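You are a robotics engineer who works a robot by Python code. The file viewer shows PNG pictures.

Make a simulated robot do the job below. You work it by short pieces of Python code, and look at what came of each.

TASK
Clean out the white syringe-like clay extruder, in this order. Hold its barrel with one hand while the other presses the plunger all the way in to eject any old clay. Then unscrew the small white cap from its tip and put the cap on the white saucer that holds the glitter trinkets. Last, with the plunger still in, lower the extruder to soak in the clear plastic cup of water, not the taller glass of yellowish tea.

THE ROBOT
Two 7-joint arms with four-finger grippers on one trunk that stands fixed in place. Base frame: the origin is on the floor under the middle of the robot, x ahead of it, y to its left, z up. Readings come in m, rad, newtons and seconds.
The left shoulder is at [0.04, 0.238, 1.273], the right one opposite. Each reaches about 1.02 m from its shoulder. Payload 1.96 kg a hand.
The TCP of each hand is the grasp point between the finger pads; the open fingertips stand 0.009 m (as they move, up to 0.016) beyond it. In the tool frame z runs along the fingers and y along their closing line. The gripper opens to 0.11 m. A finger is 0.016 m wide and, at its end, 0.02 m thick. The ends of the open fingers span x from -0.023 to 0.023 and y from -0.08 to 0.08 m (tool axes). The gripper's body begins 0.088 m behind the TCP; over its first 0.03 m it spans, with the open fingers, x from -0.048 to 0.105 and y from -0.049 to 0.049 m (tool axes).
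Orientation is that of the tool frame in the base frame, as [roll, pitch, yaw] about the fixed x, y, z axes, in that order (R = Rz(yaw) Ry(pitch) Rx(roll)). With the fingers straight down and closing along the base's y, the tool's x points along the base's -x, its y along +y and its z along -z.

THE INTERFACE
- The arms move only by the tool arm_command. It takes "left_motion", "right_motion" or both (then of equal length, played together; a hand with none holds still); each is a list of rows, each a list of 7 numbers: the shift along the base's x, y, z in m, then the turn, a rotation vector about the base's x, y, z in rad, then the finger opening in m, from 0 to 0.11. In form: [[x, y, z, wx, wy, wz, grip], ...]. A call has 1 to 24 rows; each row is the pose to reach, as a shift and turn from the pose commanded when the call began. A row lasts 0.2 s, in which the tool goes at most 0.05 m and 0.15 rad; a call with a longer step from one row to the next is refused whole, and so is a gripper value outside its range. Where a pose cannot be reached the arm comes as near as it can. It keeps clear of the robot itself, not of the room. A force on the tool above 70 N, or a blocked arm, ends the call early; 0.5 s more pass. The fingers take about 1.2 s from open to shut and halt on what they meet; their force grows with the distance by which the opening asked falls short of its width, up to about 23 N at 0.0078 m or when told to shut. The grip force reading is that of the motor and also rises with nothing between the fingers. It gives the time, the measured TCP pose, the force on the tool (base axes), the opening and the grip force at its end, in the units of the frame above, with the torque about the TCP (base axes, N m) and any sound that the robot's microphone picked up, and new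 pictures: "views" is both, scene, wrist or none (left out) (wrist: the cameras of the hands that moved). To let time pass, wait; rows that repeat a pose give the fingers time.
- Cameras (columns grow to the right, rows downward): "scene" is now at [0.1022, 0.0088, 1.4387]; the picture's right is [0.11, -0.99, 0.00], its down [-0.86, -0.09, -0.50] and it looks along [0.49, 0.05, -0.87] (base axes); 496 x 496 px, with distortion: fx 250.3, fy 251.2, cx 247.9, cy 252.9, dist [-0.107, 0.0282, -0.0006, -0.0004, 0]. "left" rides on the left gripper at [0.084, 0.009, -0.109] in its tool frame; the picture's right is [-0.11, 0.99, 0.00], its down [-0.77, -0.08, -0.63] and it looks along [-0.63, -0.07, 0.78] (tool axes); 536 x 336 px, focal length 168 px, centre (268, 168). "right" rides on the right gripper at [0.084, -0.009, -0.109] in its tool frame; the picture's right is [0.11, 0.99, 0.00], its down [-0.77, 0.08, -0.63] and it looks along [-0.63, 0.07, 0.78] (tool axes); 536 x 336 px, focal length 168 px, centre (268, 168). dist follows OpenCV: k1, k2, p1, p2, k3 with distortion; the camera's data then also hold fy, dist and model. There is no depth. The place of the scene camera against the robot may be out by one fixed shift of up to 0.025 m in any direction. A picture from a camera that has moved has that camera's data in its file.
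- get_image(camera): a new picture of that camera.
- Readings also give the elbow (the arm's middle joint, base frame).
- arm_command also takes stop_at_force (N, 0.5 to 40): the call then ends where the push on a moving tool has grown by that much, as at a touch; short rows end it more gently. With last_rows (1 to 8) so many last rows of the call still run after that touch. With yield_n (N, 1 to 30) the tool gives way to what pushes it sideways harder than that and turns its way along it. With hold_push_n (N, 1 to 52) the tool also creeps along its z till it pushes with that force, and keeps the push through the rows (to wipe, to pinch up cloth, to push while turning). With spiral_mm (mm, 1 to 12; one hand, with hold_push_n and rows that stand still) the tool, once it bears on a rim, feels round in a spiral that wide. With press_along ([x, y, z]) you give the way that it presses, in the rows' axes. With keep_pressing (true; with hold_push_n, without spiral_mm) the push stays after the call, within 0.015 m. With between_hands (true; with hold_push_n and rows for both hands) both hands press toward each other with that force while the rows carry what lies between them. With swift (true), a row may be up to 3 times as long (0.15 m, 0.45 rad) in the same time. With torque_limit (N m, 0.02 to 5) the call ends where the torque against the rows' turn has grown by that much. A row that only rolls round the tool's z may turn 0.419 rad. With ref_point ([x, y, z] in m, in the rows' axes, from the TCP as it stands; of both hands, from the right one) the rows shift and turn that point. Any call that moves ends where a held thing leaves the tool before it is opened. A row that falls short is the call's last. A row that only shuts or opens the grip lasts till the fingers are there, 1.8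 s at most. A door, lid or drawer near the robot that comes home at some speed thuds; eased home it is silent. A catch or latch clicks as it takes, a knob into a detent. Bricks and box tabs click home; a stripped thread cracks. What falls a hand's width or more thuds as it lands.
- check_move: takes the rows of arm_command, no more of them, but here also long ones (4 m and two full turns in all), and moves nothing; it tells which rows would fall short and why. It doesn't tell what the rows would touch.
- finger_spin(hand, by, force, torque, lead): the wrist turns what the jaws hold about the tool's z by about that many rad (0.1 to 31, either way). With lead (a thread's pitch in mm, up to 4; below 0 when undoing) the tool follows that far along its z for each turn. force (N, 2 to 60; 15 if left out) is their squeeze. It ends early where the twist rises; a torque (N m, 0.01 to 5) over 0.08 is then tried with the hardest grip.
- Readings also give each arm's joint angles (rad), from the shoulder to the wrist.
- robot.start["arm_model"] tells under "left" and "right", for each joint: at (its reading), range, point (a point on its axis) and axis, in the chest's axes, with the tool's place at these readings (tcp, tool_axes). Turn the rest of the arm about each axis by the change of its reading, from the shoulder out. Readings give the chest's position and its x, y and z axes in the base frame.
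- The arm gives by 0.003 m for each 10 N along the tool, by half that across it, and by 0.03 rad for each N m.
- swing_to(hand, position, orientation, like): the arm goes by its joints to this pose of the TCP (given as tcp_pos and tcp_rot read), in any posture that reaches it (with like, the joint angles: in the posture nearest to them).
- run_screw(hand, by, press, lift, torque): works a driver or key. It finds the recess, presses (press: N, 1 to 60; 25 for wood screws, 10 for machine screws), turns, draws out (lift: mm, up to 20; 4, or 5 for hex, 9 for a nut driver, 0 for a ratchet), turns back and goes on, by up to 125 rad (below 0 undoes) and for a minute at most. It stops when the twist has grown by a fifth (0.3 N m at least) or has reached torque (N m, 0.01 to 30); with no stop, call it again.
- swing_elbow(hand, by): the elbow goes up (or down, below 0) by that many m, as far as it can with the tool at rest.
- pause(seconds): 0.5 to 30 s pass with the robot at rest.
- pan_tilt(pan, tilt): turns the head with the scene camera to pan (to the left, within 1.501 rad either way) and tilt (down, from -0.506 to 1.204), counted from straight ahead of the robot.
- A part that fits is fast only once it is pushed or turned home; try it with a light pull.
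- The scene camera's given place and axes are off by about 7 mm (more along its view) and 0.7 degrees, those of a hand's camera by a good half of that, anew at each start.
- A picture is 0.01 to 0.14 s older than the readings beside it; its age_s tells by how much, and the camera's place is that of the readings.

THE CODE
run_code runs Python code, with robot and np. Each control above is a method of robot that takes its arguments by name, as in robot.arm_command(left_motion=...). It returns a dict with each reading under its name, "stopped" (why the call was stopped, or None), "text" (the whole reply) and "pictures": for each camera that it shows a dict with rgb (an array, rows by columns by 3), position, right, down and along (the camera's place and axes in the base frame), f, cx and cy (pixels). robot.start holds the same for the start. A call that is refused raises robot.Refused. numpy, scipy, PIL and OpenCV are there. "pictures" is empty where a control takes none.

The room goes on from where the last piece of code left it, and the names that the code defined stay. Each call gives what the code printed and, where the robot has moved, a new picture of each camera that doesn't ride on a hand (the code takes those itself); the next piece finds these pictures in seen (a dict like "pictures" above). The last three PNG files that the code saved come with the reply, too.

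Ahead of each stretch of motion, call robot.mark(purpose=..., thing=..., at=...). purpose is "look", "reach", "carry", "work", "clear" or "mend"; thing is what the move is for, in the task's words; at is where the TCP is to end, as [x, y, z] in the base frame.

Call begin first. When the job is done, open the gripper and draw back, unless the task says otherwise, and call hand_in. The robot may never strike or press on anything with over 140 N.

Request:
begin()

```text
The code runs in /workdir/runs/start0.
time: 0.0
left_tcp_pos: [0.4736, 0.2308, 1.1543]
left_tcp_rot: [-3.14, -0.002, -3.029]
left_wrist_force: [0.1, -1.0, 0.2]
left_ft_torque: [-0.02, 0.05, -0.02]
left_finger_gap: 0.1102
left_finger_force: 0.0
left_joint angles: [1.756, 0.852, -1.492, 2.128, -2.058, 2.084, -2.44]
left_elbow: [0.3555, 0.5488, 1.3337]
right_tcp_pos: [0.5603, -0.7221, 1.0369]
right_tcp_rot: [3.141, 0.0, -3.14]
right_wrist_force: [-0.1, -0.3, -0.6]
right_ft_torque: [-0.01, -0.04, -0.01]
right_finger_gap: 0.11
right_finger_force: 0.0
right_joint angles: [1.328, 0.323, 1.201, 1.077, 1.14, 2.327, 0.984]
right_elbow: [0.441, -0.4089, 1.1877]
chest position: [0.0001, -0.0006, 1.274]
chest axes: [[1.0, 0.0, 0.0], [0.0, 1.0, 0.0], [0.0, 0.0, 1.0]]
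head pan, tilt: [0.106, 1.052]
at 0 s; pictures: scene
```

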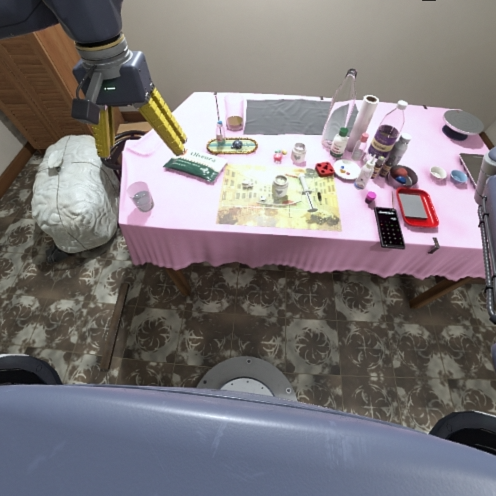

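```python
from PIL import Image
import cv2, json
print(robot.start.keys())
print(robot.start['arm_model'])
P={}
for c in ['scene','left','right']:
    r=robot.get_image(camera=c)
    P[c]=r['pictures'][c]
    print(c,{k:v for k,v in P[c].items() if k!='rgb'})
def crop(p,box,s,name):
    im=Image.fromarray(np.asarray(p['rgb']).astype(np.uint8)).crop(box)
    im=im.resize((int(im.width*s),int(im.height*s)),Image.LANCZOS); im.save(name)
crop(P['scene'],(110,60,496,290),4,'s.png')
crop(P['left'],(0,0,536,336),2.5,'l.png')
crop(P['right'],(0,0,536,336),2.5,'r.png')
```

```text
dict_keys(['stopped', 'text', 'time', 'left_tcp_pos', 'left_tcp_rot', 'left_wrist_force', 'left_ft_torque', 'left_finger_gap', 'left_finger_force', 'left_joint angles', 'left_elbow', 'right_tcp_pos', 'right_tcp_rot', 'right_wrist_force', 'right_ft_torque', 'right_finger_gap', 'right_finger_force', 'right_joint angles', 'right_elbow', 'chest position', 'chest axes', 'head pan, tilt', 'pictures', 'arm_model'])
{'left': {'at': [1.75528, 0.85155, -1.49243, 2.12686, -2.05792, 2.08322, -2.44067], 'range': [[-1.15192, 2.96706], [-0.40143, 2.56563], [-2.56563, 2.56563], [0.03491, 2.51327], [-2.86234, 2.86234], [-2.86234, 2.86234], [-3.00197, 3.00197]], 'point': [[0.04, 0.1611, 0.0], [0.04, 0.2383, 0.0], [0.126, 0.3382, 0.016], [0.3505, 0.5495, 0.0606], [0.4112, 0.4542, 0.0807], [0.4748, 0.2312, 0.1084], [0.4747, 0.2311, 0.0534]], 'axis': [[0.0, -1.0, 0.0], [-0.1835, 0.0, 0.983], [-0.6476, -0.7523, -0.1209], [0.2408, -0.0516, -0.9692], [-0.2721, 0.955, -0.1185], [0.4792, 0.7222, 0.4988], [0.0008, 0.0013, 1.0]], 'slides': [False, False, False, False, False, False, False], 'tcp': [0.4746, 0.2309, -0.1194], 'tool_axes': [[-0.9934, -0.1149, 0.0009], [-0.1149, 0.9934, -0.0012], [-0.0008, -0.0013, -1.0]]}, 'right': {'at':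 [1.32889, 0.32341, 1.20026, 1.07669, 1.13987, 2.32687, 0.98437], 'range': [[-1.15192, 2.96706], [-0.40143, 2.56563], [-2.56563, 2.56563], [0.03491, 2.51327], [-2.86234, 2.86234], [-2.86234, 2.86234], [-3.00197, 3.00197]], 'point': [[0.04, -0.1611, 0.0], [0.04, -0.2383, 0.0], [0.1622, -0.2805, -0.0301], [0.4407, -0.4082, -0.0865], [0.4992, -0.5056, -0.0707], [0.5599, -0.7226, -0.009], [0.5599, -0.7226, -0.064]], 'axis': [[0.0, -1.0, 0.0], [-0.2395, 0.0, -0.9709], [0.9206, -0.3178, -0.2271], [-0.335, -0.3434, -0.8774], [0.2597, -0.9288, 0.2643], [0.7213, -0.4792, -0.5001], [0.0, 0.0, -1.0]], 'slides': [False, False, False, False, False, False, False], 'tcp': [0.5599, -0.7226, -0.2368], 'tool_axes': [[-1.0, 0.0, 0.0], [0.0, 1.0, 0.0], [0.0, 0.0, -1.0]]}}
scene {'position': array([0.1022, 0.0088, 1.4387]), 'right': array([ 0.1065, -0.9943,  0.    ]), 'down': array([-0.8638, -0.0925, -0.4952]), 'along': array([ 0.4924,  0.0527, -0.8688]), 'f': 250.3, 'cx': 247.9, 'cy': 252.9, 'fy': 251.2, 'dist': array([-0.107 ,  0.0282, -0.0006, -0.0004,  0.    ]), 'model': 'radial', 'age_s': 0.135}
left {'position': array([0.3909, 0.2313, 1.2642]), 'right': array([-0.009 ,  1.    , -0.0016]), 'down': array([0.7771, 0.0081, 0.6293]), 'along': array([ 0.6293,  0.0044, -0.7771]), 'f': 168.0, 'cx': 268.0, 'cy': 168.0, 'age_s': 0.116}
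right {'position': array([ 0.4762, -0.7315,  1.1451]), 'right': array([-1.066e-01,  9.943e-01, -9.000e-04]), 'down': array([0.7724, 0.0834, 0.6296]), 'along': array([ 0.626 ,  0.0665, -0.7769]), 'f': 168.0, 'cx': 268.0, 'cy': 168.0, 'age_s': 0.137}
at 0 s; pictures: s.png, l.png, r.png
```

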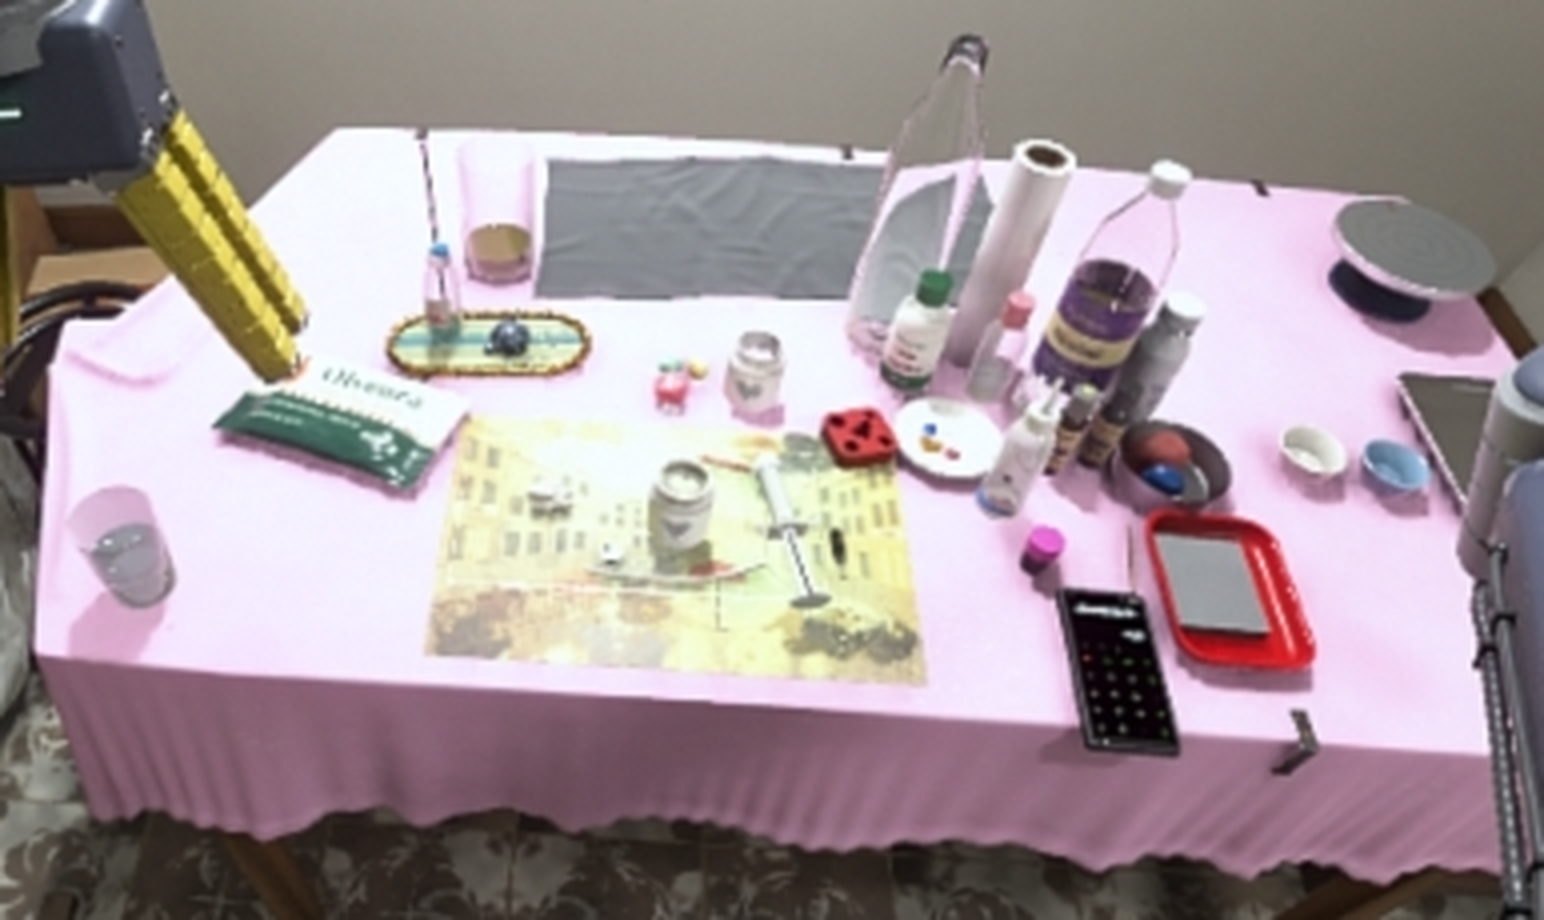

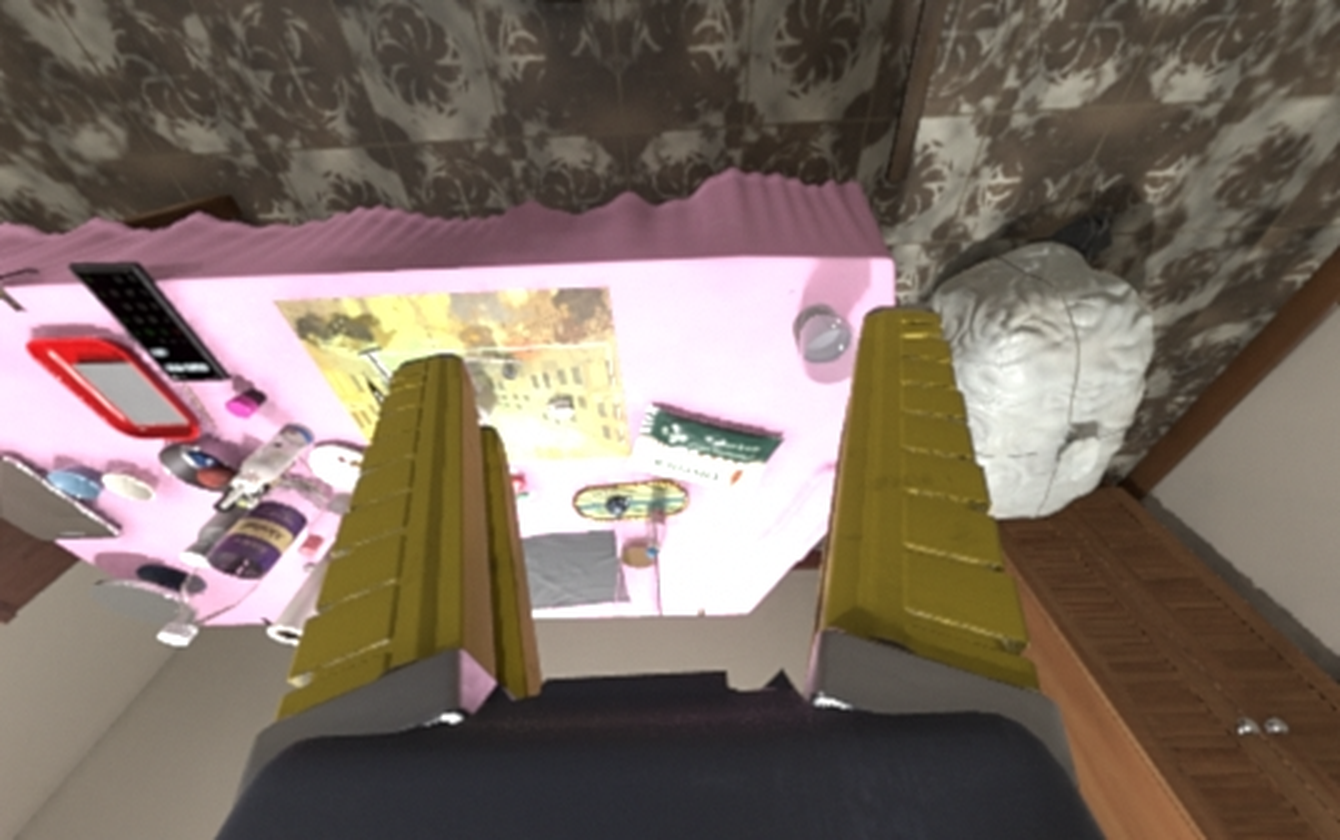

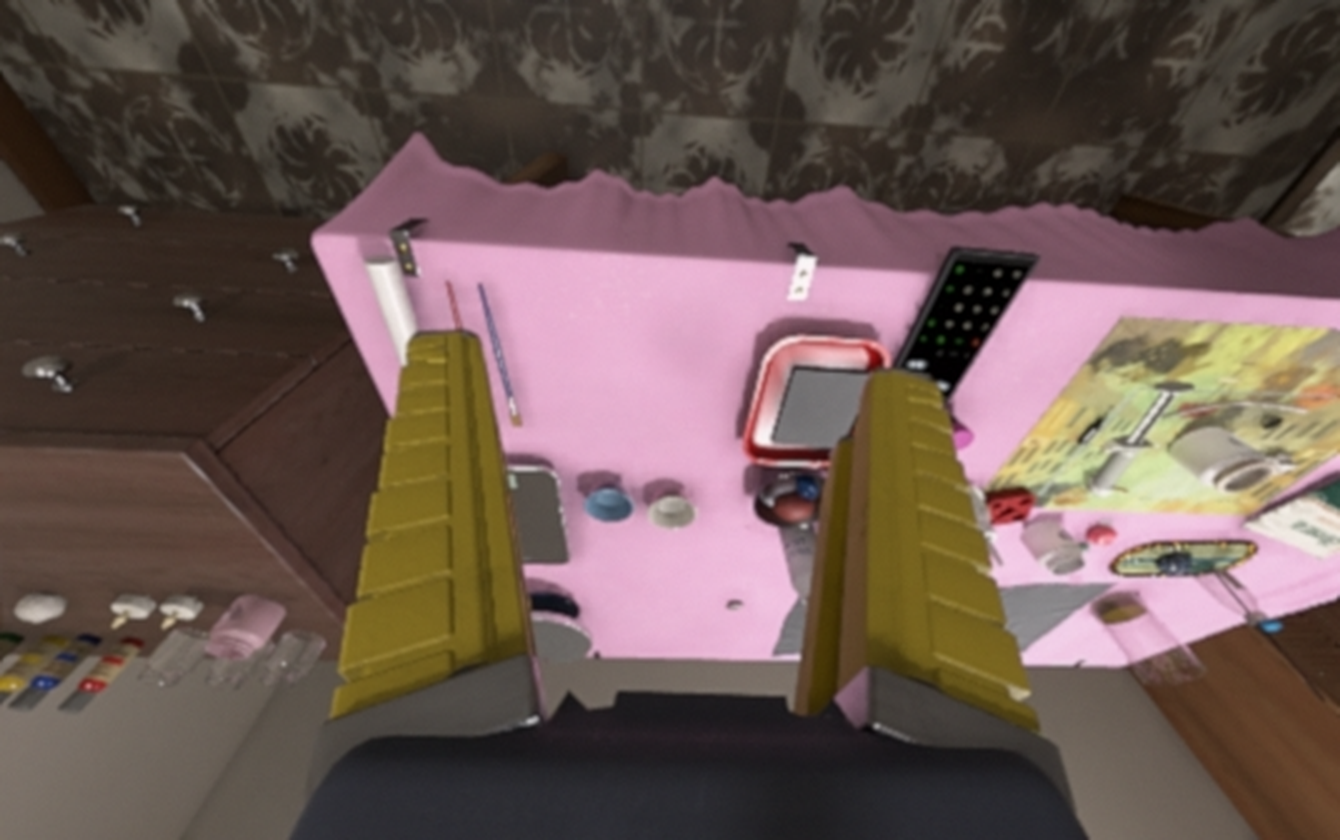

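```python
from scipy.spatial.transform import Rotation as Rot
np.set_printoptions(precision=4,suppress=True,linewidth=160)
def grab(c,n=1):
    ims=[]
    for i in range(n):
        p=robot.get_image(camera=c)['pictures'][c]; ims.append(np.asarray(p['rgb']).astype(float))
    p=dict(p); p['rgb']=np.mean(ims,0); return p
def ray(p,u,v):
    if 'dist' in p:
        K=np.array([[p['f'],0,p['cx']],[0,p['fy'],p['cy']],[0,0,1.]])
        x,y=cv2.undistortPointsIter(np.array([[[u,v]]],float),K,np.array(p['dist'],float),None,None,(3,50,1e-9))[0,0]
    else: x,y=(u-p['cx'])/p['f'],(v-p['cy'])/p['f']
    d=p['along']+x*p['right']+y*p['down']; return np.array(p['position']),d/np.linalg.norm(d)
def proj(p,X):
    d=np.array(X)-p['position']; z=d@p['along']; x,y=d@p['right']/z,d@p['down']/z
    if 'dist' in p:
        k1,k2,p1,p2,k3=p['dist']; r2=x*x+y*y; k=1+k1*r2+k2*r2*r2
        x,y=x*k+2*p1*x*y+p2*(r2+2*x*x),y*k+p1*(r2+2*y*y)+2*p2*x*y
        return np.array([p['cx']+p['f']*x,p['cy']+p['fy']*y]).T
    return np.array([p['cx']+p['f']*x,p['cy']+p['f']*y]).T
def tri(*obs):
    A=np.zeros((3,3));b=np.zeros(3)
    for p,u,v in obs:
        o,d=ray(p,u,v); M=np.eye(3)-np.outer(d,d);A+=M;b+=M@o
    X=np.linalg.solve(A,b); return X,[np.round(proj(p,X)-[u,v],1) for p,u,v in obs]
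def onz(p,u,v,z):
    o,d=ray(p,u,v); return o+d*(z-o[2])/d[2]
from PIL import ImageDraw
def crop(p,box,s,name,gamma=1,pts=None,step=10,lines=None):
    a=255*(np.asarray(p['rgb'])/255.)**gamma
    im=Image.fromarray(a.astype(np.uint8)).crop(box)
    im=im.resize((int(im.width*s),int(im.height*s)),Image.BICUBIC)
    d=ImageDraw.Draw(im)
    T=lambda u,v:((u-box[0]+.5)*s,(v-box[1]+.5)*s)
    for u in range((box[0]//step+1)*step,box[2],step):
        x=T(u,0)[0]; d.line([x,0,x,8],fill='cyan'); d.text((x-8,9),str(u),fill='cyan',stroke_width=1,stroke_fill='black')
    for v in range((box[1]//step+1)*step,box[3],step):
        y=T(0,v)[1]; d.line([0,y,8,y],fill='cyan'); d.text((10,y-5),str(v),fill='cyan',stroke_width=1,stroke_fill='black')
    if pts is not None:
        for X in pts:
            x,y=T(*proj(p,X)); d.ellipse([x-2,y-2,x+2,y+2],fill='red')
    if lines is not None:
        for L in lines:
            d.line([T(*q) for q in proj(p,np.array(L))],fill='blue')
    im.save(name)
S0=grab('scene',6);L0=grab('left',3);R0=grab('right',3)
crop(S0,(260,135,380,225),11,'s.png',2)
crop(R0,(390,130,536,240),9,'r.png',1.3)
crop(S0,(115,165,175,225),12,'c.png',2)
def s4(x,y): return (S0,110+x/4-.5,60+y/4-.5)
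def l4(x,y): return (L0,x/2.5-.5,y/2.5-.5)
def r4(x,y): return (R0,x/2.5-.5,y/2.5-.5)
print('mat nr',tri(s4(927,686),l4(275,301),r4(1121,318)))
print('mat nl',tri(s4(424,656),l4(609,288)))
print('table nl',tri(s4(36,652),l4(893,259)))
print('phone',tri(s4(1180,752),l4(72,264),r4(952,249)))
print('phone',tri(s4(1085,747),l4(138,264),r4(1037,255)))
print('thumb',tri(s4(811,601),l4(371,352),r4(1173,386)))
print('flange',tri(s4(787,529),r4(1133,445)))
print('jar top',tri(s4(682,477),r4(1253,476)))
print('water',tri(s4(125,548),l4(823,335)))
```

```text
mat nr (array([ 0.6109, -0.2616,  0.7538]), [array([ 2.3, -0.5]), array([ 2.8, -0.5]), array([1.6, 0. ])])
mat nl (array([0.5761, 0.1622, 0.7828]), [array([ 1. , -1.1]), array([ 0.9, -1.4])])
table nl (array([0.5395, 0.4807, 0.791 ]), [array([ 1.4, -0.2]), array([ 1.7, -0.6])])
phone (array([ 0.5647, -0.4695,  0.7598]), [array([ 2.2, -0.5]), array([ 3.1, -0.5]), array([1.2, 0.1])])
phone (array([ 0.5624, -0.3895,  0.759 ]), [array([ 2.7, -0.8]), array([ 3.5, -1.1]), array([1.4, 0.5])])
thumb (array([ 0.6747, -0.1606,  0.7693]), [array([2.1, 0.3]), array([ 2.3, -0.5]), array([1.6, 0.9])])
flange (array([ 0.7599, -0.1347,  0.7652]), [array([0. , 0.2]), array([0. , 0.2])])
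jar top (array([ 0.757 , -0.0334,  0.8144]), [array([-0. ,  1.3]), array([0.3, 1.6])])
water (array([0.5947, 0.3944, 0.8641]), [array([ 1. , -0.4]), array([ 1.1, -0.7])])
at 0 s; pictures: s.png, r.png, c.png
```

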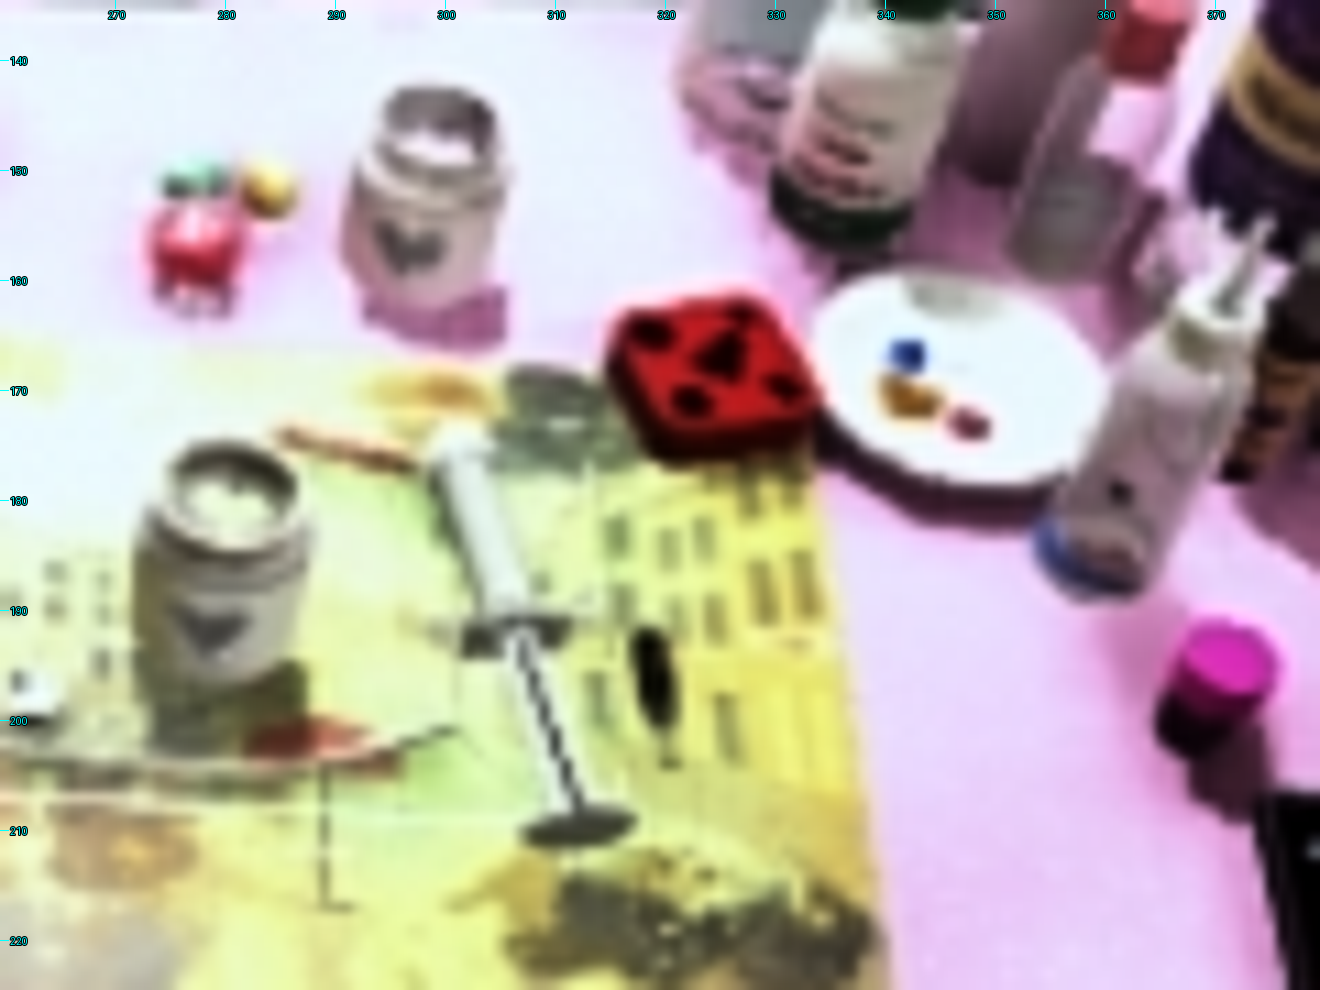

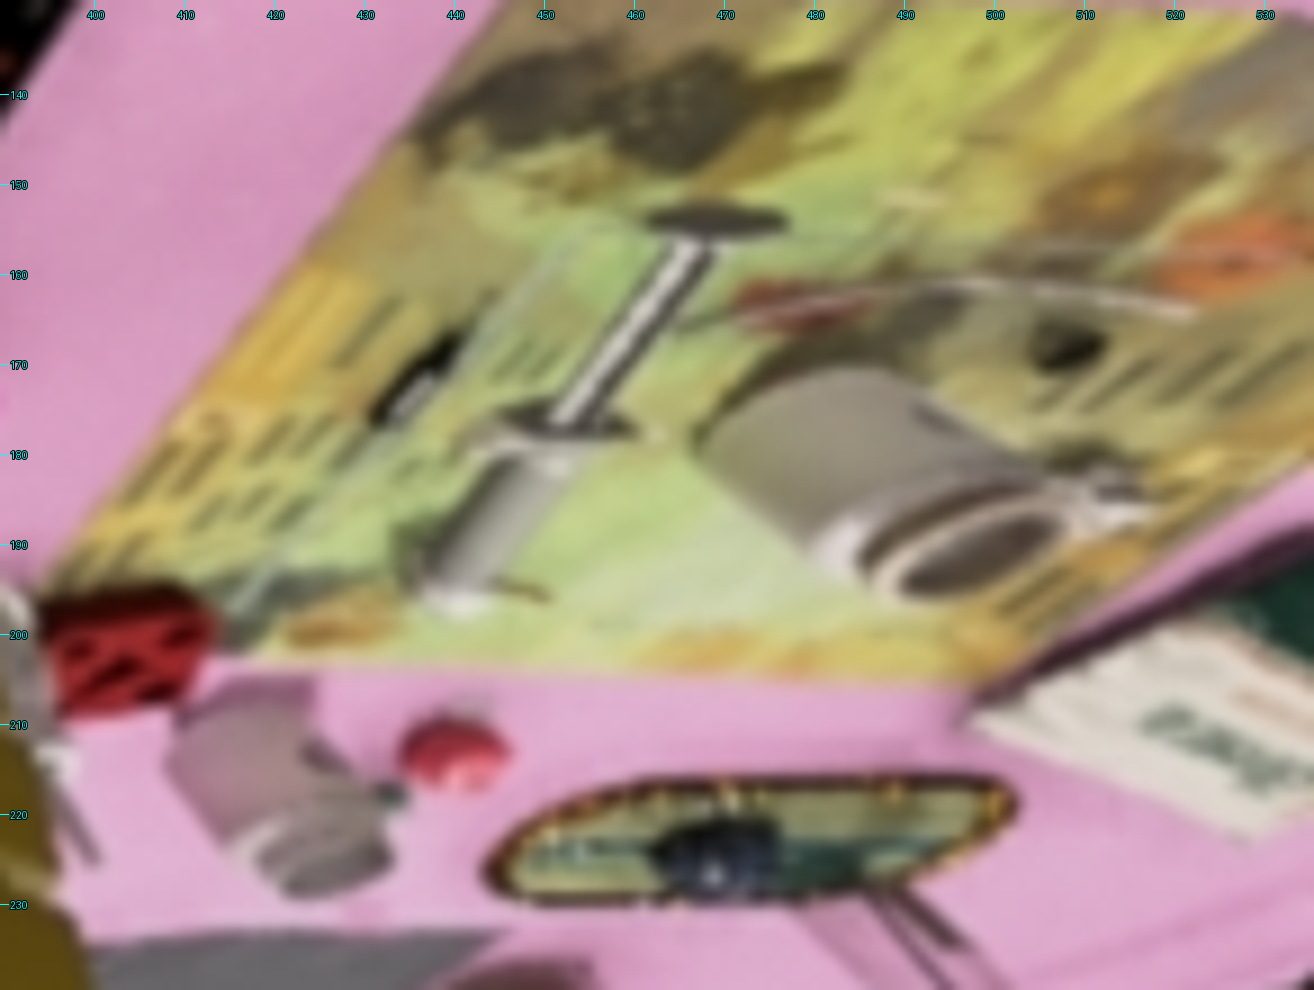

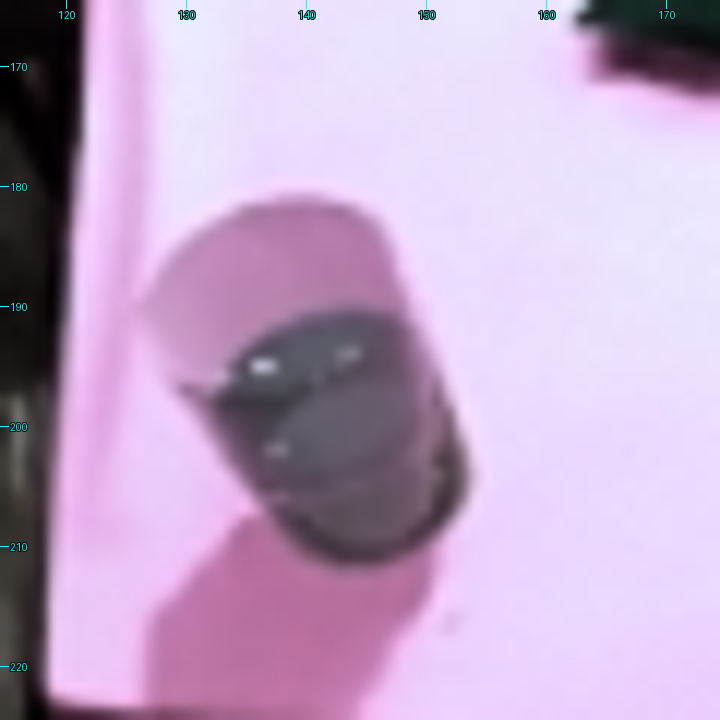

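```python
crop(S0,(50,20,210,180),7,'s.png',0.8)
from scipy.optimize import least_squares
AM=robot.start['arm_model']; CH=np.array(robot.start['chest position'])
def fk(h,q,full=False):
    m=AM[h]; R=np.eye(3); t=np.zeros(3); pts=[]
    for i in range(7):
        p=np.array(m['point'][i]); a=np.array(m['axis'][i]); a=a/np.linalg.norm(a)
        pts.append(R@p+t+CH)
        Ri=Rot.from_rotvec(a*(q[i]-m['at'][i])).as_matrix()
        t=R@(p-Ri@p)+t; R=R@Ri
    X=R@np.array(m['tcp'])+t+CH; A=R@np.array(m['tool_axes']).T
    return (X,A,pts) if full else (X,A)
def ik(h,X,A,q0):
    rg=np.array(AM[h]['range']); q0=np.clip(q0,rg[:,0]+1e-3,rg[:,1]-1e-3)
    def f(q):
        x,a=fk(h,q); return np.r_[(x-X)*10,Rot.from_matrix(a@A.T).as_rotvec()*2,(q-q0)*0.02]
    s=least_squares(f,q0,bounds=(rg[:,0],rg[:,1])); r=f(s.x)
    return s.x,np.linalg.norm(r[:3])/10,np.linalg.norm(r[3:6])/2
U=lambda v:np.array(v,float)/np.linalg.norm(v)
def frame(z,x):
    z=U(z); x=U(np.array(x,float)-z*(z@np.array(x,float))); return np.c_[x,np.cross(z,x),z]
def ikpath(h,q,X1,A1,n=8):
    X0,A0=fk(h,q); w=Rot.from_matrix(A1@A0.T).as_rotvec(); worst=(0,0)
    for s in np.linspace(0,1,n+1)[1:]:
        q,e1,e2=ik(h,X0+(np.array(X1)-X0)*s,Rot.from_rotvec(w*s).as_matrix()@A0,q); worst=(max(worst[0],e1),max(worst[1],e2))
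    return q,np.round(worst,4)
for e in [0.035,0.2,0.4,0.6]:
    q=np.array(AM['right']['at']);q[3]=e; p=fk('right',q,True)[2]; print(e,np.linalg.norm(p[5]-p[1]))
a=U([np.cos(.27),np.sin(.27),0]); Z=np.array([0,0,1.])
for h in ['right','left']:
  for th in [0,8,12,20,30,45,55]:
    t=np.radians(th); A=frame(a*np.sin(t)-Z*np.cos(t),-a)
    print(h,th,*ikpath(h,np.array(AM[h]['at']),[0.79,-0.127,0.77],A))
for n,u,v,z in [('cupbase',145.5,205,.755),('cuprim l',126,190,.845),('cuprim r',147,186,.845),('saucer',347,169,.77),('tip',301,173,.765)]: print(n,onz(S0,u,v,z))
crop(L0,(300,100,360,165),12,'l.png',2)
```

```text
0.035 0.7870074958883815
0.2 0.7887155302737114
0.4 0.7837074708719606
0.6 0.770994984848543
right 0 [ 1.1695 -0.2013  0.9635  0.1733  1.7341  1.4507  2.5136] [0.0086 0.045 ]
right 8 [ 1.073  -0.3137  0.9482  0.5023  1.8178  1.4589  2.3321] [0.     0.0002]
right 12 [ 1.0219 -0.3729  0.9542  0.6702  1.8706  1.4365  2.243 ] [0.     0.0001]
right 20 [ 0.8889 -0.4014  0.7652  0.8834  2.1171  1.4243  2.1759] [0.     0.0001]
right 30 [ 0.7545 -0.4014  0.6218  1.0535  2.3719  1.3421  2.1538] [0.     0.0001]
right 45 [ 0.614  -0.4014  0.5579  1.1919  2.7209  1.1202  2.0976] [0.     0.0001]
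right 55 [ 0.5566 -0.4014  0.5214  1.2254  2.8623  0.9799  2.1047] [0.0028 0.0678]
left 0 [ 1.1875 -0.3498 -1.5245  0.1705 -2.1723  1.2129 -2.6437] [0.045 0.217]
left 8 [ 1.1743 -0.37   -1.5307  0.1705 -2.271   1.1557 -2.5604] [0.0356 0.165 ]
left 12 [ 1.1653 -0.3802 -1.5234  0.1707 -2.3384  1.1293 -2.5132] [0.0311 0.1412]
left 20 [ 1.1473 -0.4006 -1.555   0.1713 -2.4434  1.075  -2.4007] [0.0227 0.0987]
left 30 [ 1.1155 -0.4014 -1.576   0.2247 -2.6543  1.0428 -2.2152] [0.014  0.0584]
left 45 [ 1.0801 -0.4014 -1.7991  0.3015 -2.8623  1.0282 -1.8714] [0.0069 0.0283]
left 55 [ 1.0916 -0.4014 -2.1258  0.3722 -2.8623  1.0492 -1.5943] [0.0076 0.0339]
cupbase [0.6475 0.439  0.755 ]
cuprim l [0.6325 0.4703 0.845 ]
cuprim r [0.6556 0.404  0.845 ]
saucer [ 0.8989 -0.2981  0.77  ]
tip [ 0.8571 -0.1164  0.765 ]
at 0 s; pictures: s.png, l.png
```

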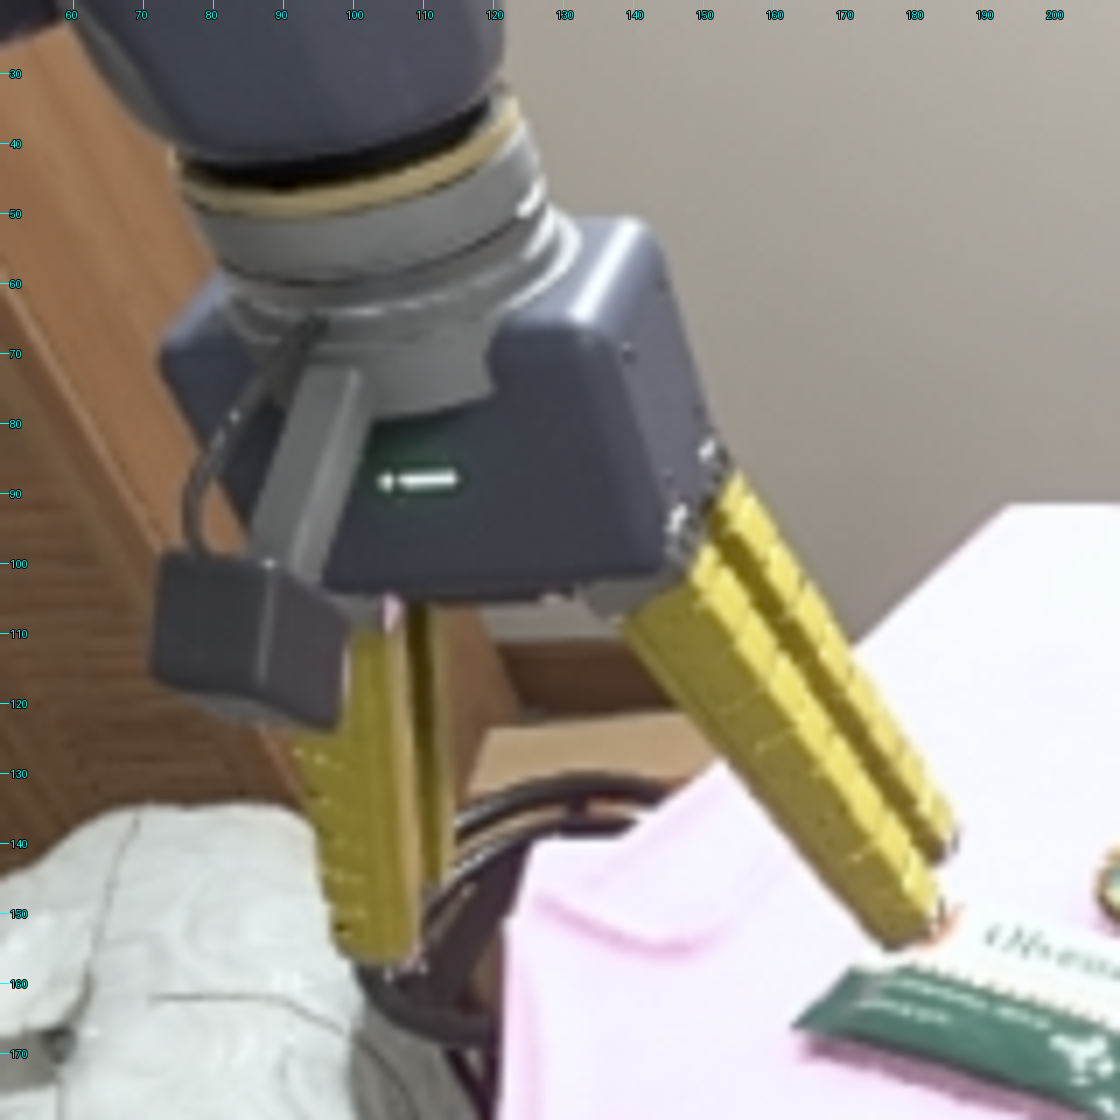

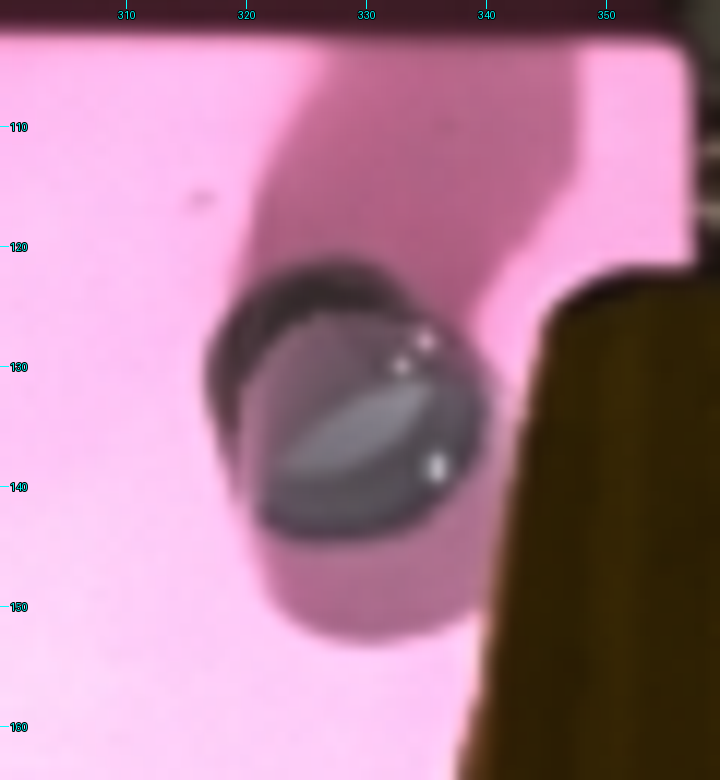

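```python
def axis(psi,dl): psi,dl=np.radians([psi,dl]); return np.array([np.cos(psi)*np.cos(dl),np.sin(psi)*np.cos(dl),-np.sin(dl)])
def rv(ax,deg): return Rot.from_rotvec(U(ax)*np.radians(deg)).as_matrix()
def holdA(a,roll,th,sg):
    dn=U(-Z+a*(a@Z)); dn=rv(a,roll)@dn; t=np.radians(th)
    return frame(a*np.sin(t)+dn*np.cos(t),sg*a)
qR=np.array(AM['right']['at']);qL=np.array(AM['left']['at'])
for sg in [-1,1]:
    A1=holdA(a,0,10,sg)
    q1,e=ikpath('right',qR,[.79,-.127,.77],A1); print('sg',sg,q1,e)
    if sg==1: q1=ikpath('right',qR,[.79,-.127,.77],holdA(a,0,10,-1))[0]-np.r_[0,0,0,0,0,0,np.pi]
    for psi,dl in [(-45,15),(-60,15),(-80,15)]:
        for roll in [0,-45,-80]:
            a2=axis(psi,dl); A2=holdA(a2,roll,10,sg)
            q2,e=ikpath('right',q1,[.64,-.08,.89],A2,6); print('  ',psi,dl,roll,A2[:,2],q2,e)
for psi,dl in [(-45,15),(-60,15),(-80,15),(-90,0),(-90,-15)]:
    a2=axis(psi,dl)
    for nm,x in [('back',np.cross(a2,Z)),('up',Z)]:
        q2,e=ikpath('left',qL,np.array([.64,-.08,.89])-a2*.04,frame(a2,x),6); print('L',psi,dl,nm,q2,e,fk('left',q2,True)[2][3])
```

```text
sg -1 [ 1.0449 -0.3463  0.9497  0.5954  1.8437  1.4516  2.2825] [0.     0.0001]
   -45 15 0 [-0.0616  0.0616 -0.9962] [ 0.7098 -0.4014  0.1925  1.385   1.4229  2.8623  2.5459] [0.0096 0.0376]
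   -45 15 -45 [-0.5012 -0.4836 -0.7176] [ 1.1986 -0.3692  0.3047  0.1673  1.0931  2.839   2.7373] [0.0026 0.0139]
   -45 15 -80 [-0.5985 -0.7731 -0.2101] [ 1.2251 -0.4014  2.5656  0.094  -1.4876  2.8623  2.5475] [0.0472 0.2915]
   -60 15 0 [-0.0436  0.0755 -0.9962] [ 0.7012 -0.4014  0.1927  1.4069  1.4367  2.8623  2.8052] [0.0079 0.0322]
   -60 15 -45 [-0.6093 -0.3374 -0.7176] [ 1.2304 -0.3449  0.7138  0.1614  0.8357  2.8623  2.9201] [0.0084 0.0442]
   -60 15 -80 [-0.7782 -0.5919 -0.2101] [ 1.3118 -0.4014  2.5656  0.2437 -1.2398  2.8623  2.7443] [0.0559 0.3345]
   -80 15 0 [-0.0151  0.0858 -0.9962] [ 0.6946 -0.4014  0.2344  1.446   1.4362  2.8623  3.002 ] [0.0145 0.1089]
   -80 15 -45 [-0.688  -0.1086 -0.7176] [ 1.2396 -0.4014  1.2664  0.4215  0.4408  2.8623  3.002 ] [0.014  0.0761]
   -80 15 -80 [-0.9337 -0.29   -0.2101] [ 1.3777 -0.3501  2.5656  0.3521 -0.8964  2.8623  3.002 ] [0.0651 0.3738]
sg 1 [ 1.0442 -0.4014  1.4039  1.4139  1.3158  2.8623  3.002 ] [0.1901 1.0652]
   -45 15 0 [-0.0616  0.0616 -0.9962] [ 0.7098 -0.4014  0.1925  1.385   1.4229  2.8623 -0.5957] [0.0096 0.0376]
   -45 15 -45 [-0.5012 -0.4836 -0.7176] [ 1.1986 -0.3692  0.3047  0.1673  1.0931  2.839  -0.4043] [0.0026 0.0139]
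   -45 15 -80 [-0.5985 -0.7731 -0.2101] [ 1.2251 -0.4014  2.5656  0.094  -1.4876  2.8623 -0.5941] [0.0472 0.2915]
   -60 15 0 [-0.0436  0.0755 -0.9962] [ 0.7012 -0.4014  0.1927  1.4069  1.4367  2.8623 -0.3363] [0.0079 0.0322]
   -60 15 -45 [-0.6093 -0.3374 -0.7176] [ 1.2301 -0.3464  0.7271  0.1643  0.8212  2.8623 -0.2238] [0.0084 0.044 ]
   -60 15 -80 [-0.7782 -0.5919 -0.2101] [ 1.3118 -0.4014  2.5656  0.2437 -1.2398  2.8623 -0.3973] [0.0559 0.3345]
   -80 15 0 [-0.0151  0.0858 -0.9962] [ 0.6886 -0.4014  0.1876  1.4372  1.4501  2.8623  0.0104] [0.0051 0.022 ]
   -80 15 -45 [-0.688  -0.1086 -0.7176] [ 1.2575 -0.2917  1.0543  0.1646  0.7395  2.8623  0.0742] [0.0099 0.0518]
   -80 15 -80 [-0.9337 -0.29   -0.2101] [ 1.3763 -0.348   2.5656  0.348  -0.8877  2.8623 -0.1175] [0.0645 0.3761]
L -45 15 back [ 0.3303  0.2379 -0.6728  1.8226 -2.8623  0.7078 -1.8022] [0.     0.0004] [0.2056 0.322  0.871 ]
L -45 15 up [ 0.2549  0.1287 -0.5213  1.8226 -2.7924  0.8039 -0.4974] [0.     0.0001] [0.179  0.2782 0.8545]
L -60 15 back [ 0.6255  0.4666 -1.0217  1.6982 -2.2252  0.4172 -1.9417] [0.     0.0001] [0.2929 0.4116 0.9534]
L -60 15 up [ 0.4275  0.3021 -0.6633  1.6978 -2.2369  0.7371 -0.7764] [0.     0.0001] [0.2415 0.35   0.8949]
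L -80 15 back [ 0.6725  0.3853 -0.8674  1.426  -1.5428  0.8893 -2.9767] [0.     0.0002] [0.3182 0.3807 0.9591]
L -80 15 up [ 0.6386  0.3562 -0.7939  1.4256 -1.6244  0.9524 -1.4074] [0. 0.] [0.3109 0.37   0.9482]
L -90 0 back [ 0.5885  0.3151 -0.7102  1.398  -1.5707  1.0113 -3.002 ] [0.0204 0.2588] [0.2983 0.3544 0.9324]
L -90 0 up [ 0.6855  0.2644 -0.7938  1.0557 -1.228   1.2729 -2.0468] [0. 0.] [0.3324 0.3306 0.9533]
L -90 -15 back [ 0.4598  0.2225 -0.5314  1.402  -1.5708  1.027  -3.002 ] [0.0326 0.4126] [0.2588 0.3191 0.8966]
L -90 -15 up [ 0.6881  0.1614 -0.786   0.7699 -1.0383  1.529  -2.4275] [0.     0.0001] [0.3379 0.2858 0.9486]
at 0 s; pictures: none, as the robot has not moved
```

```python
from scipy.interpolate import CubicSpline, PchipInterpolator
from scipy.spatial.transform import Slerp
def pose(r,h): return np.array(r[h+'_tcp_pos']),Rot.from_euler('xyz',r[h+'_tcp_rot']).as_matrix()
C={h:[*pose(robot.start,h),0.11] for h in ['left','right']}
last=robot.start
def curve(h,wps):
    W=[C[h]]+[list(w) for w in wps]
    X=np.array([w[0] for w in W],float); Rs=Rot.from_matrix([w[1] for w in W]); G=[w[2] for w in W]
    d=[max(np.linalg.norm(X[i+1]-X[i])/.05,(Rs[i+1]*Rs[i].inv()).magnitude()/.15,1e-3) for i in range(len(W)-1)]
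    t=np.r_[0,np.cumsum(d)]; T=t[-1]; t=t/T
    return PchipInterpolator(t,X),Slerp(t,Rs),lambda s:np.interp(s,t,G),T
def mkrows(h,wps,n,ease=True):
    fx,fr,fg,T=curve(h,wps); s=np.linspace(0,1,n+1)
    if ease and n>3:
        w=np.ones(n); w[0]=w[-1]=.45
        if n>6: w[1]=w[-2]=.85
        s=np.clip(np.r_[0,np.cumsum(w)]/w.sum(),0,1)
    return [[*map(float,fx(u)-C[h][0]),*map(float,Rot.from_matrix(fr(u).as_matrix()@C[h][1].T).as_rotvec()),float(fg(u))] for u in s[1:]]
def show(r,hs=('left','right')):
    print('t',r['time'],'stopped',r['stopped'],[l for l in r['text'].split('\n') if 'sound' in l.lower() or 'heard' in l.lower()])
    for h in hs: print(h,r[h+'_tcp_pos'],r[h+'_tcp_rot'],'F',r[h+'_wrist_force'],'T',r[h+'_ft_torque'],'gap',r[h+'_finger_gap'],r[h+'_finger_force'],'q',r[h+'_joint angles'],'el',r[h+'_elbow'])
def go(speed=.8,n=None,check=False,hold=0,ease=True,**kw):
    global last
    H={h:kw.pop(h) for h in ['left','right'] if h in kw}
    if n is None: n=int(np.ceil(max(curve(h,w)[3] for h,w in H.items())/speed+1.4))
    M={h+'_motion':mkrows(h,w,n,ease) for h,w in H.items()}
    for k in M: M[k]+= [M[k][-1]]*hold
    if check: print(n,robot.check_move(**M)['text']); return
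    r=robot.arm_command(**M,**kw); last=r
    for h,w in H.items():
        C[h]=[np.array(w[-1][0],float),w[-1][1],w[-1][2]] if not r['stopped'] else [*pose(r,h),w[-1][2]]
    show(r); return r
q1,e=ikpath('right',qR,[.79,-.127,.77],holdA(a,0,10,-1))
for psi,dl in [(-30,15),(-45,15),(-60,15),(-80,15)]:
    for roll in [20,45,80]:
        a2=axis(psi,dl); A2=holdA(a2,roll,10,-1)
        q2,e=ikpath('right',q1,[.64,-.06,.89],A2,6); print('  ',psi,dl,roll,A2[:,2],q2,e)
A1=holdA(a,0,10,-1)
robot.mark(purpose='reach',thing='clay extruder barrel',at=[.778,-.132,.85])
r=go(right=[([.65,-.42,1.01],holdA(axis(8,0),0,5,-1),.08),([.745,-.2,.93],A1,.06)])
R1=grab('right',3)
crop(R1,(0,0,536,336),2.6,'r.png',1,step=20)
```

```text
-30 15 20 [ 0.1062  0.3276 -0.9388] [ 0.6293 -0.4014  0.242   1.5602  1.8142  2.7367  2.4935] [0.     0.0001]
   -30 15 45 [ 0.3374  0.6093 -0.7176] [ 0.5028 -0.4014  0.3715  1.716   2.4939  2.3498  2.8299] [0.     0.0001]
   -30 15 80 [ 0.5919  0.7782 -0.2101] [ 0.5458 -0.4014  0.7073  1.5901  2.8623  2.3818  2.6462] [0.0262 0.2626]
   -45 15 20 [ 0.1874  0.2889 -0.9388] [ 0.584  -0.4014  0.1901  1.6231  1.9269  2.588   2.885 ] [0.     0.0001]
   -45 15 45 [ 0.4836  0.5012 -0.7176] [ 0.4719 -0.4014  0.3432  1.7796  2.4953  2.2861  3.002 ] [0.0126 0.1219]
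   -45 15 80 [ 0.7731  0.5985 -0.2101] [ 0.4531 -0.4014  0.5189  1.7809  2.8623  2.1758  3.002 ] [0.0349 0.4157]
   -60 15 20 [ 0.2558  0.2306 -0.9388] [ 0.5848 -0.4014  0.1736  1.6535  1.8044  2.6839  3.002 ] [0.0131 0.0892]
   -60 15 45 [ 0.5968  0.359  -0.7176] [ 0.4952 -0.4014  0.3502  1.8167  2.327   2.4175  3.002 ] [0.0344 0.3141]
   -60 15 80 [ 0.9016  0.378  -0.2101] [ 0.4415 -0.4014  0.5317  1.8186  2.8623  2.1306  3.002 ] [0.0526 0.5756]
   -80 15 20 [ 0.3192  0.1292 -0.9388] [ 0.5956 -0.4014  0.1785  1.6832  1.5733  2.8623  3.002 ] [0.0341 0.2493]
   -80 15 45 [ 0.6836  0.1332 -0.7176] [ 0.5337 -0.4014  0.2118  1.8861  1.7079  2.8623  3.002 ] [0.0664 0.4948]
   -80 15 80 [ 0.9766  0.0468 -0.2101] [ 0.4273 -0.4014  0.5462  1.8661  2.8623  2.0682  3.002 ] [0.0768 0.8246]
t 4.0 stopped None []
left [0.4736, 0.2307, 1.1544] [-3.14, 0.0, -3.029] F [0.0, 0.2, 1.1] T [0.0, 0.0, -0.02] gap 0.1102 0.1 q [1.756, 0.852, -1.492, 2.128, -2.058, 2.084, -2.44] el [0.3555, 0.5488, 1.3337]
right [0.7431, -0.1991, 0.9301] [-3.14, 0.168, -2.875] F [-0.6, 0.2, 0.1] T [0.05, -0.04, 0.0] gap 0.061 2.6 q [0.902, -0.283, 0.41, 1.251, 1.785, 2.388, 1.7] el [0.3974, -0.1298, 1.0314]
at 4 s; pictures: scene, r.png
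```

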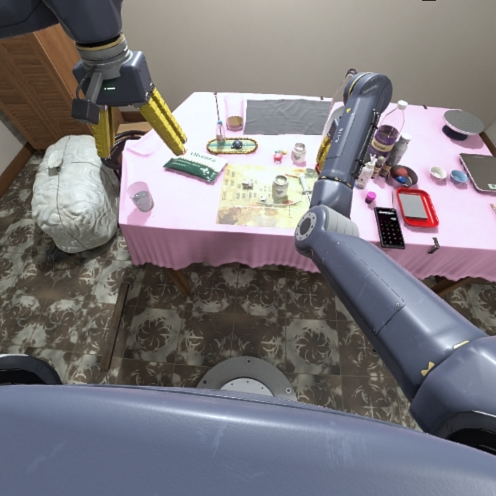

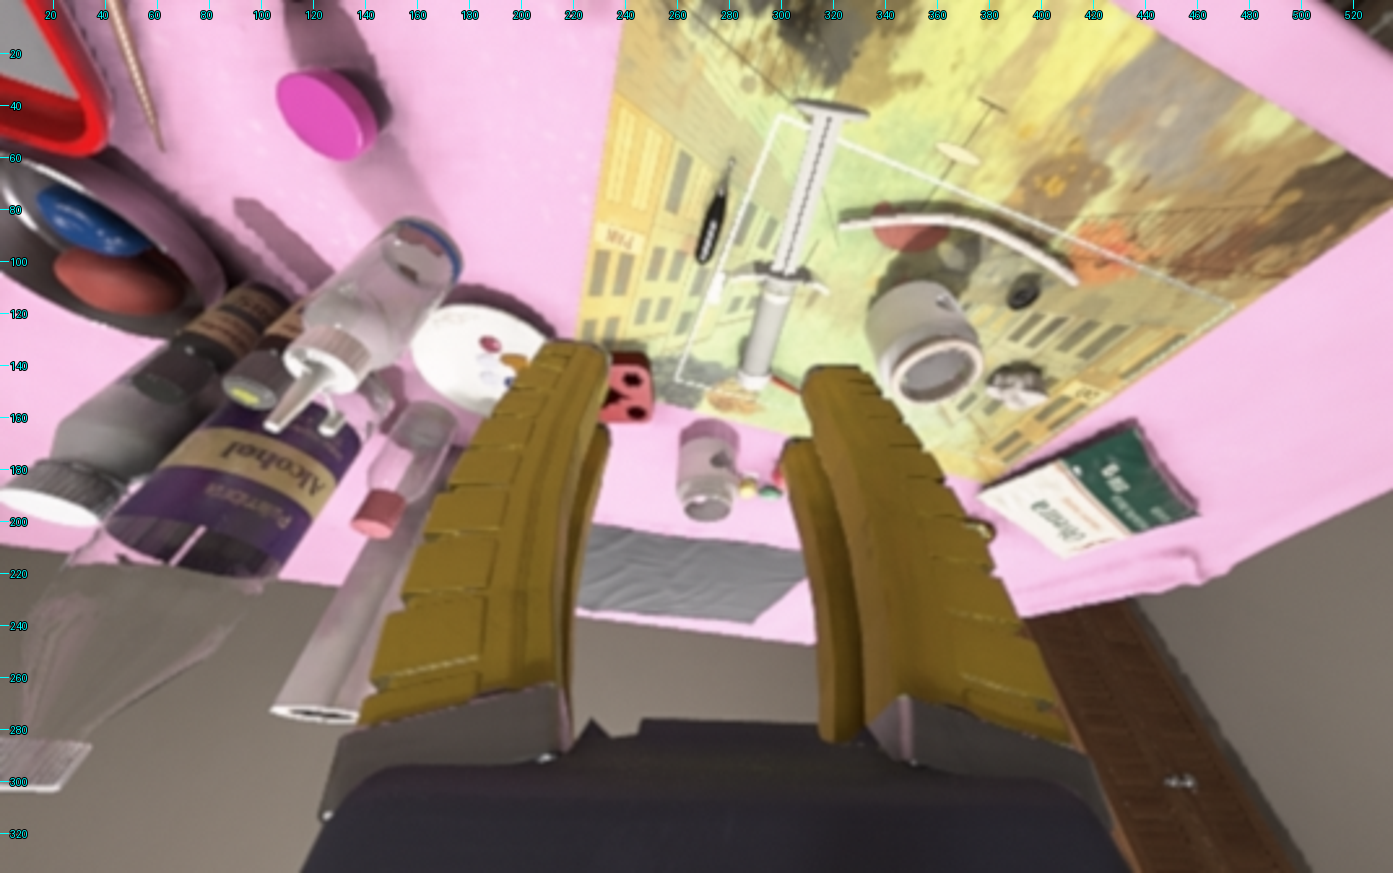

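```python
R1['tool']=pose(last,'right'); R0['tool']=pose(robot.start,'right'); L0['tool']=pose(robot.start,'left')
crop(R1,(250,25,380,170),8,'r.png',1.6)
def ortho(p,z,x0,x1,y0,y1,res):
    xs=np.arange(x1,x0,-res); ys=np.arange(y1,y0,-res)
    Y,X=np.meshgrid(ys,xs); uv=proj(p,np.c_[X.ravel(),Y.ravel(),np.full(X.size,z)]).astype(np.float32)
    return cv2.remap(np.asarray(p['rgb']).astype(np.float32),uv[:,0].reshape(X.shape),uv[:,1].reshape(X.shape),cv2.INTER_CUBIC).clip(0,255).astype(np.uint8)
o=[ortho(p,.755,.55,.98,-.42,.25,.001) for p in (S0,L0,R0,R1)]
Image.fromarray(np.vstack([np.hstack(o[:2]),np.hstack(o[2:])])).save('o.png')
print(R1['position'],robot.get_image(camera='right')['text'])
```

```text
[ 0.6495 -0.2337  1.0246] taken
at 4 s; pictures: r.png, o.png
```

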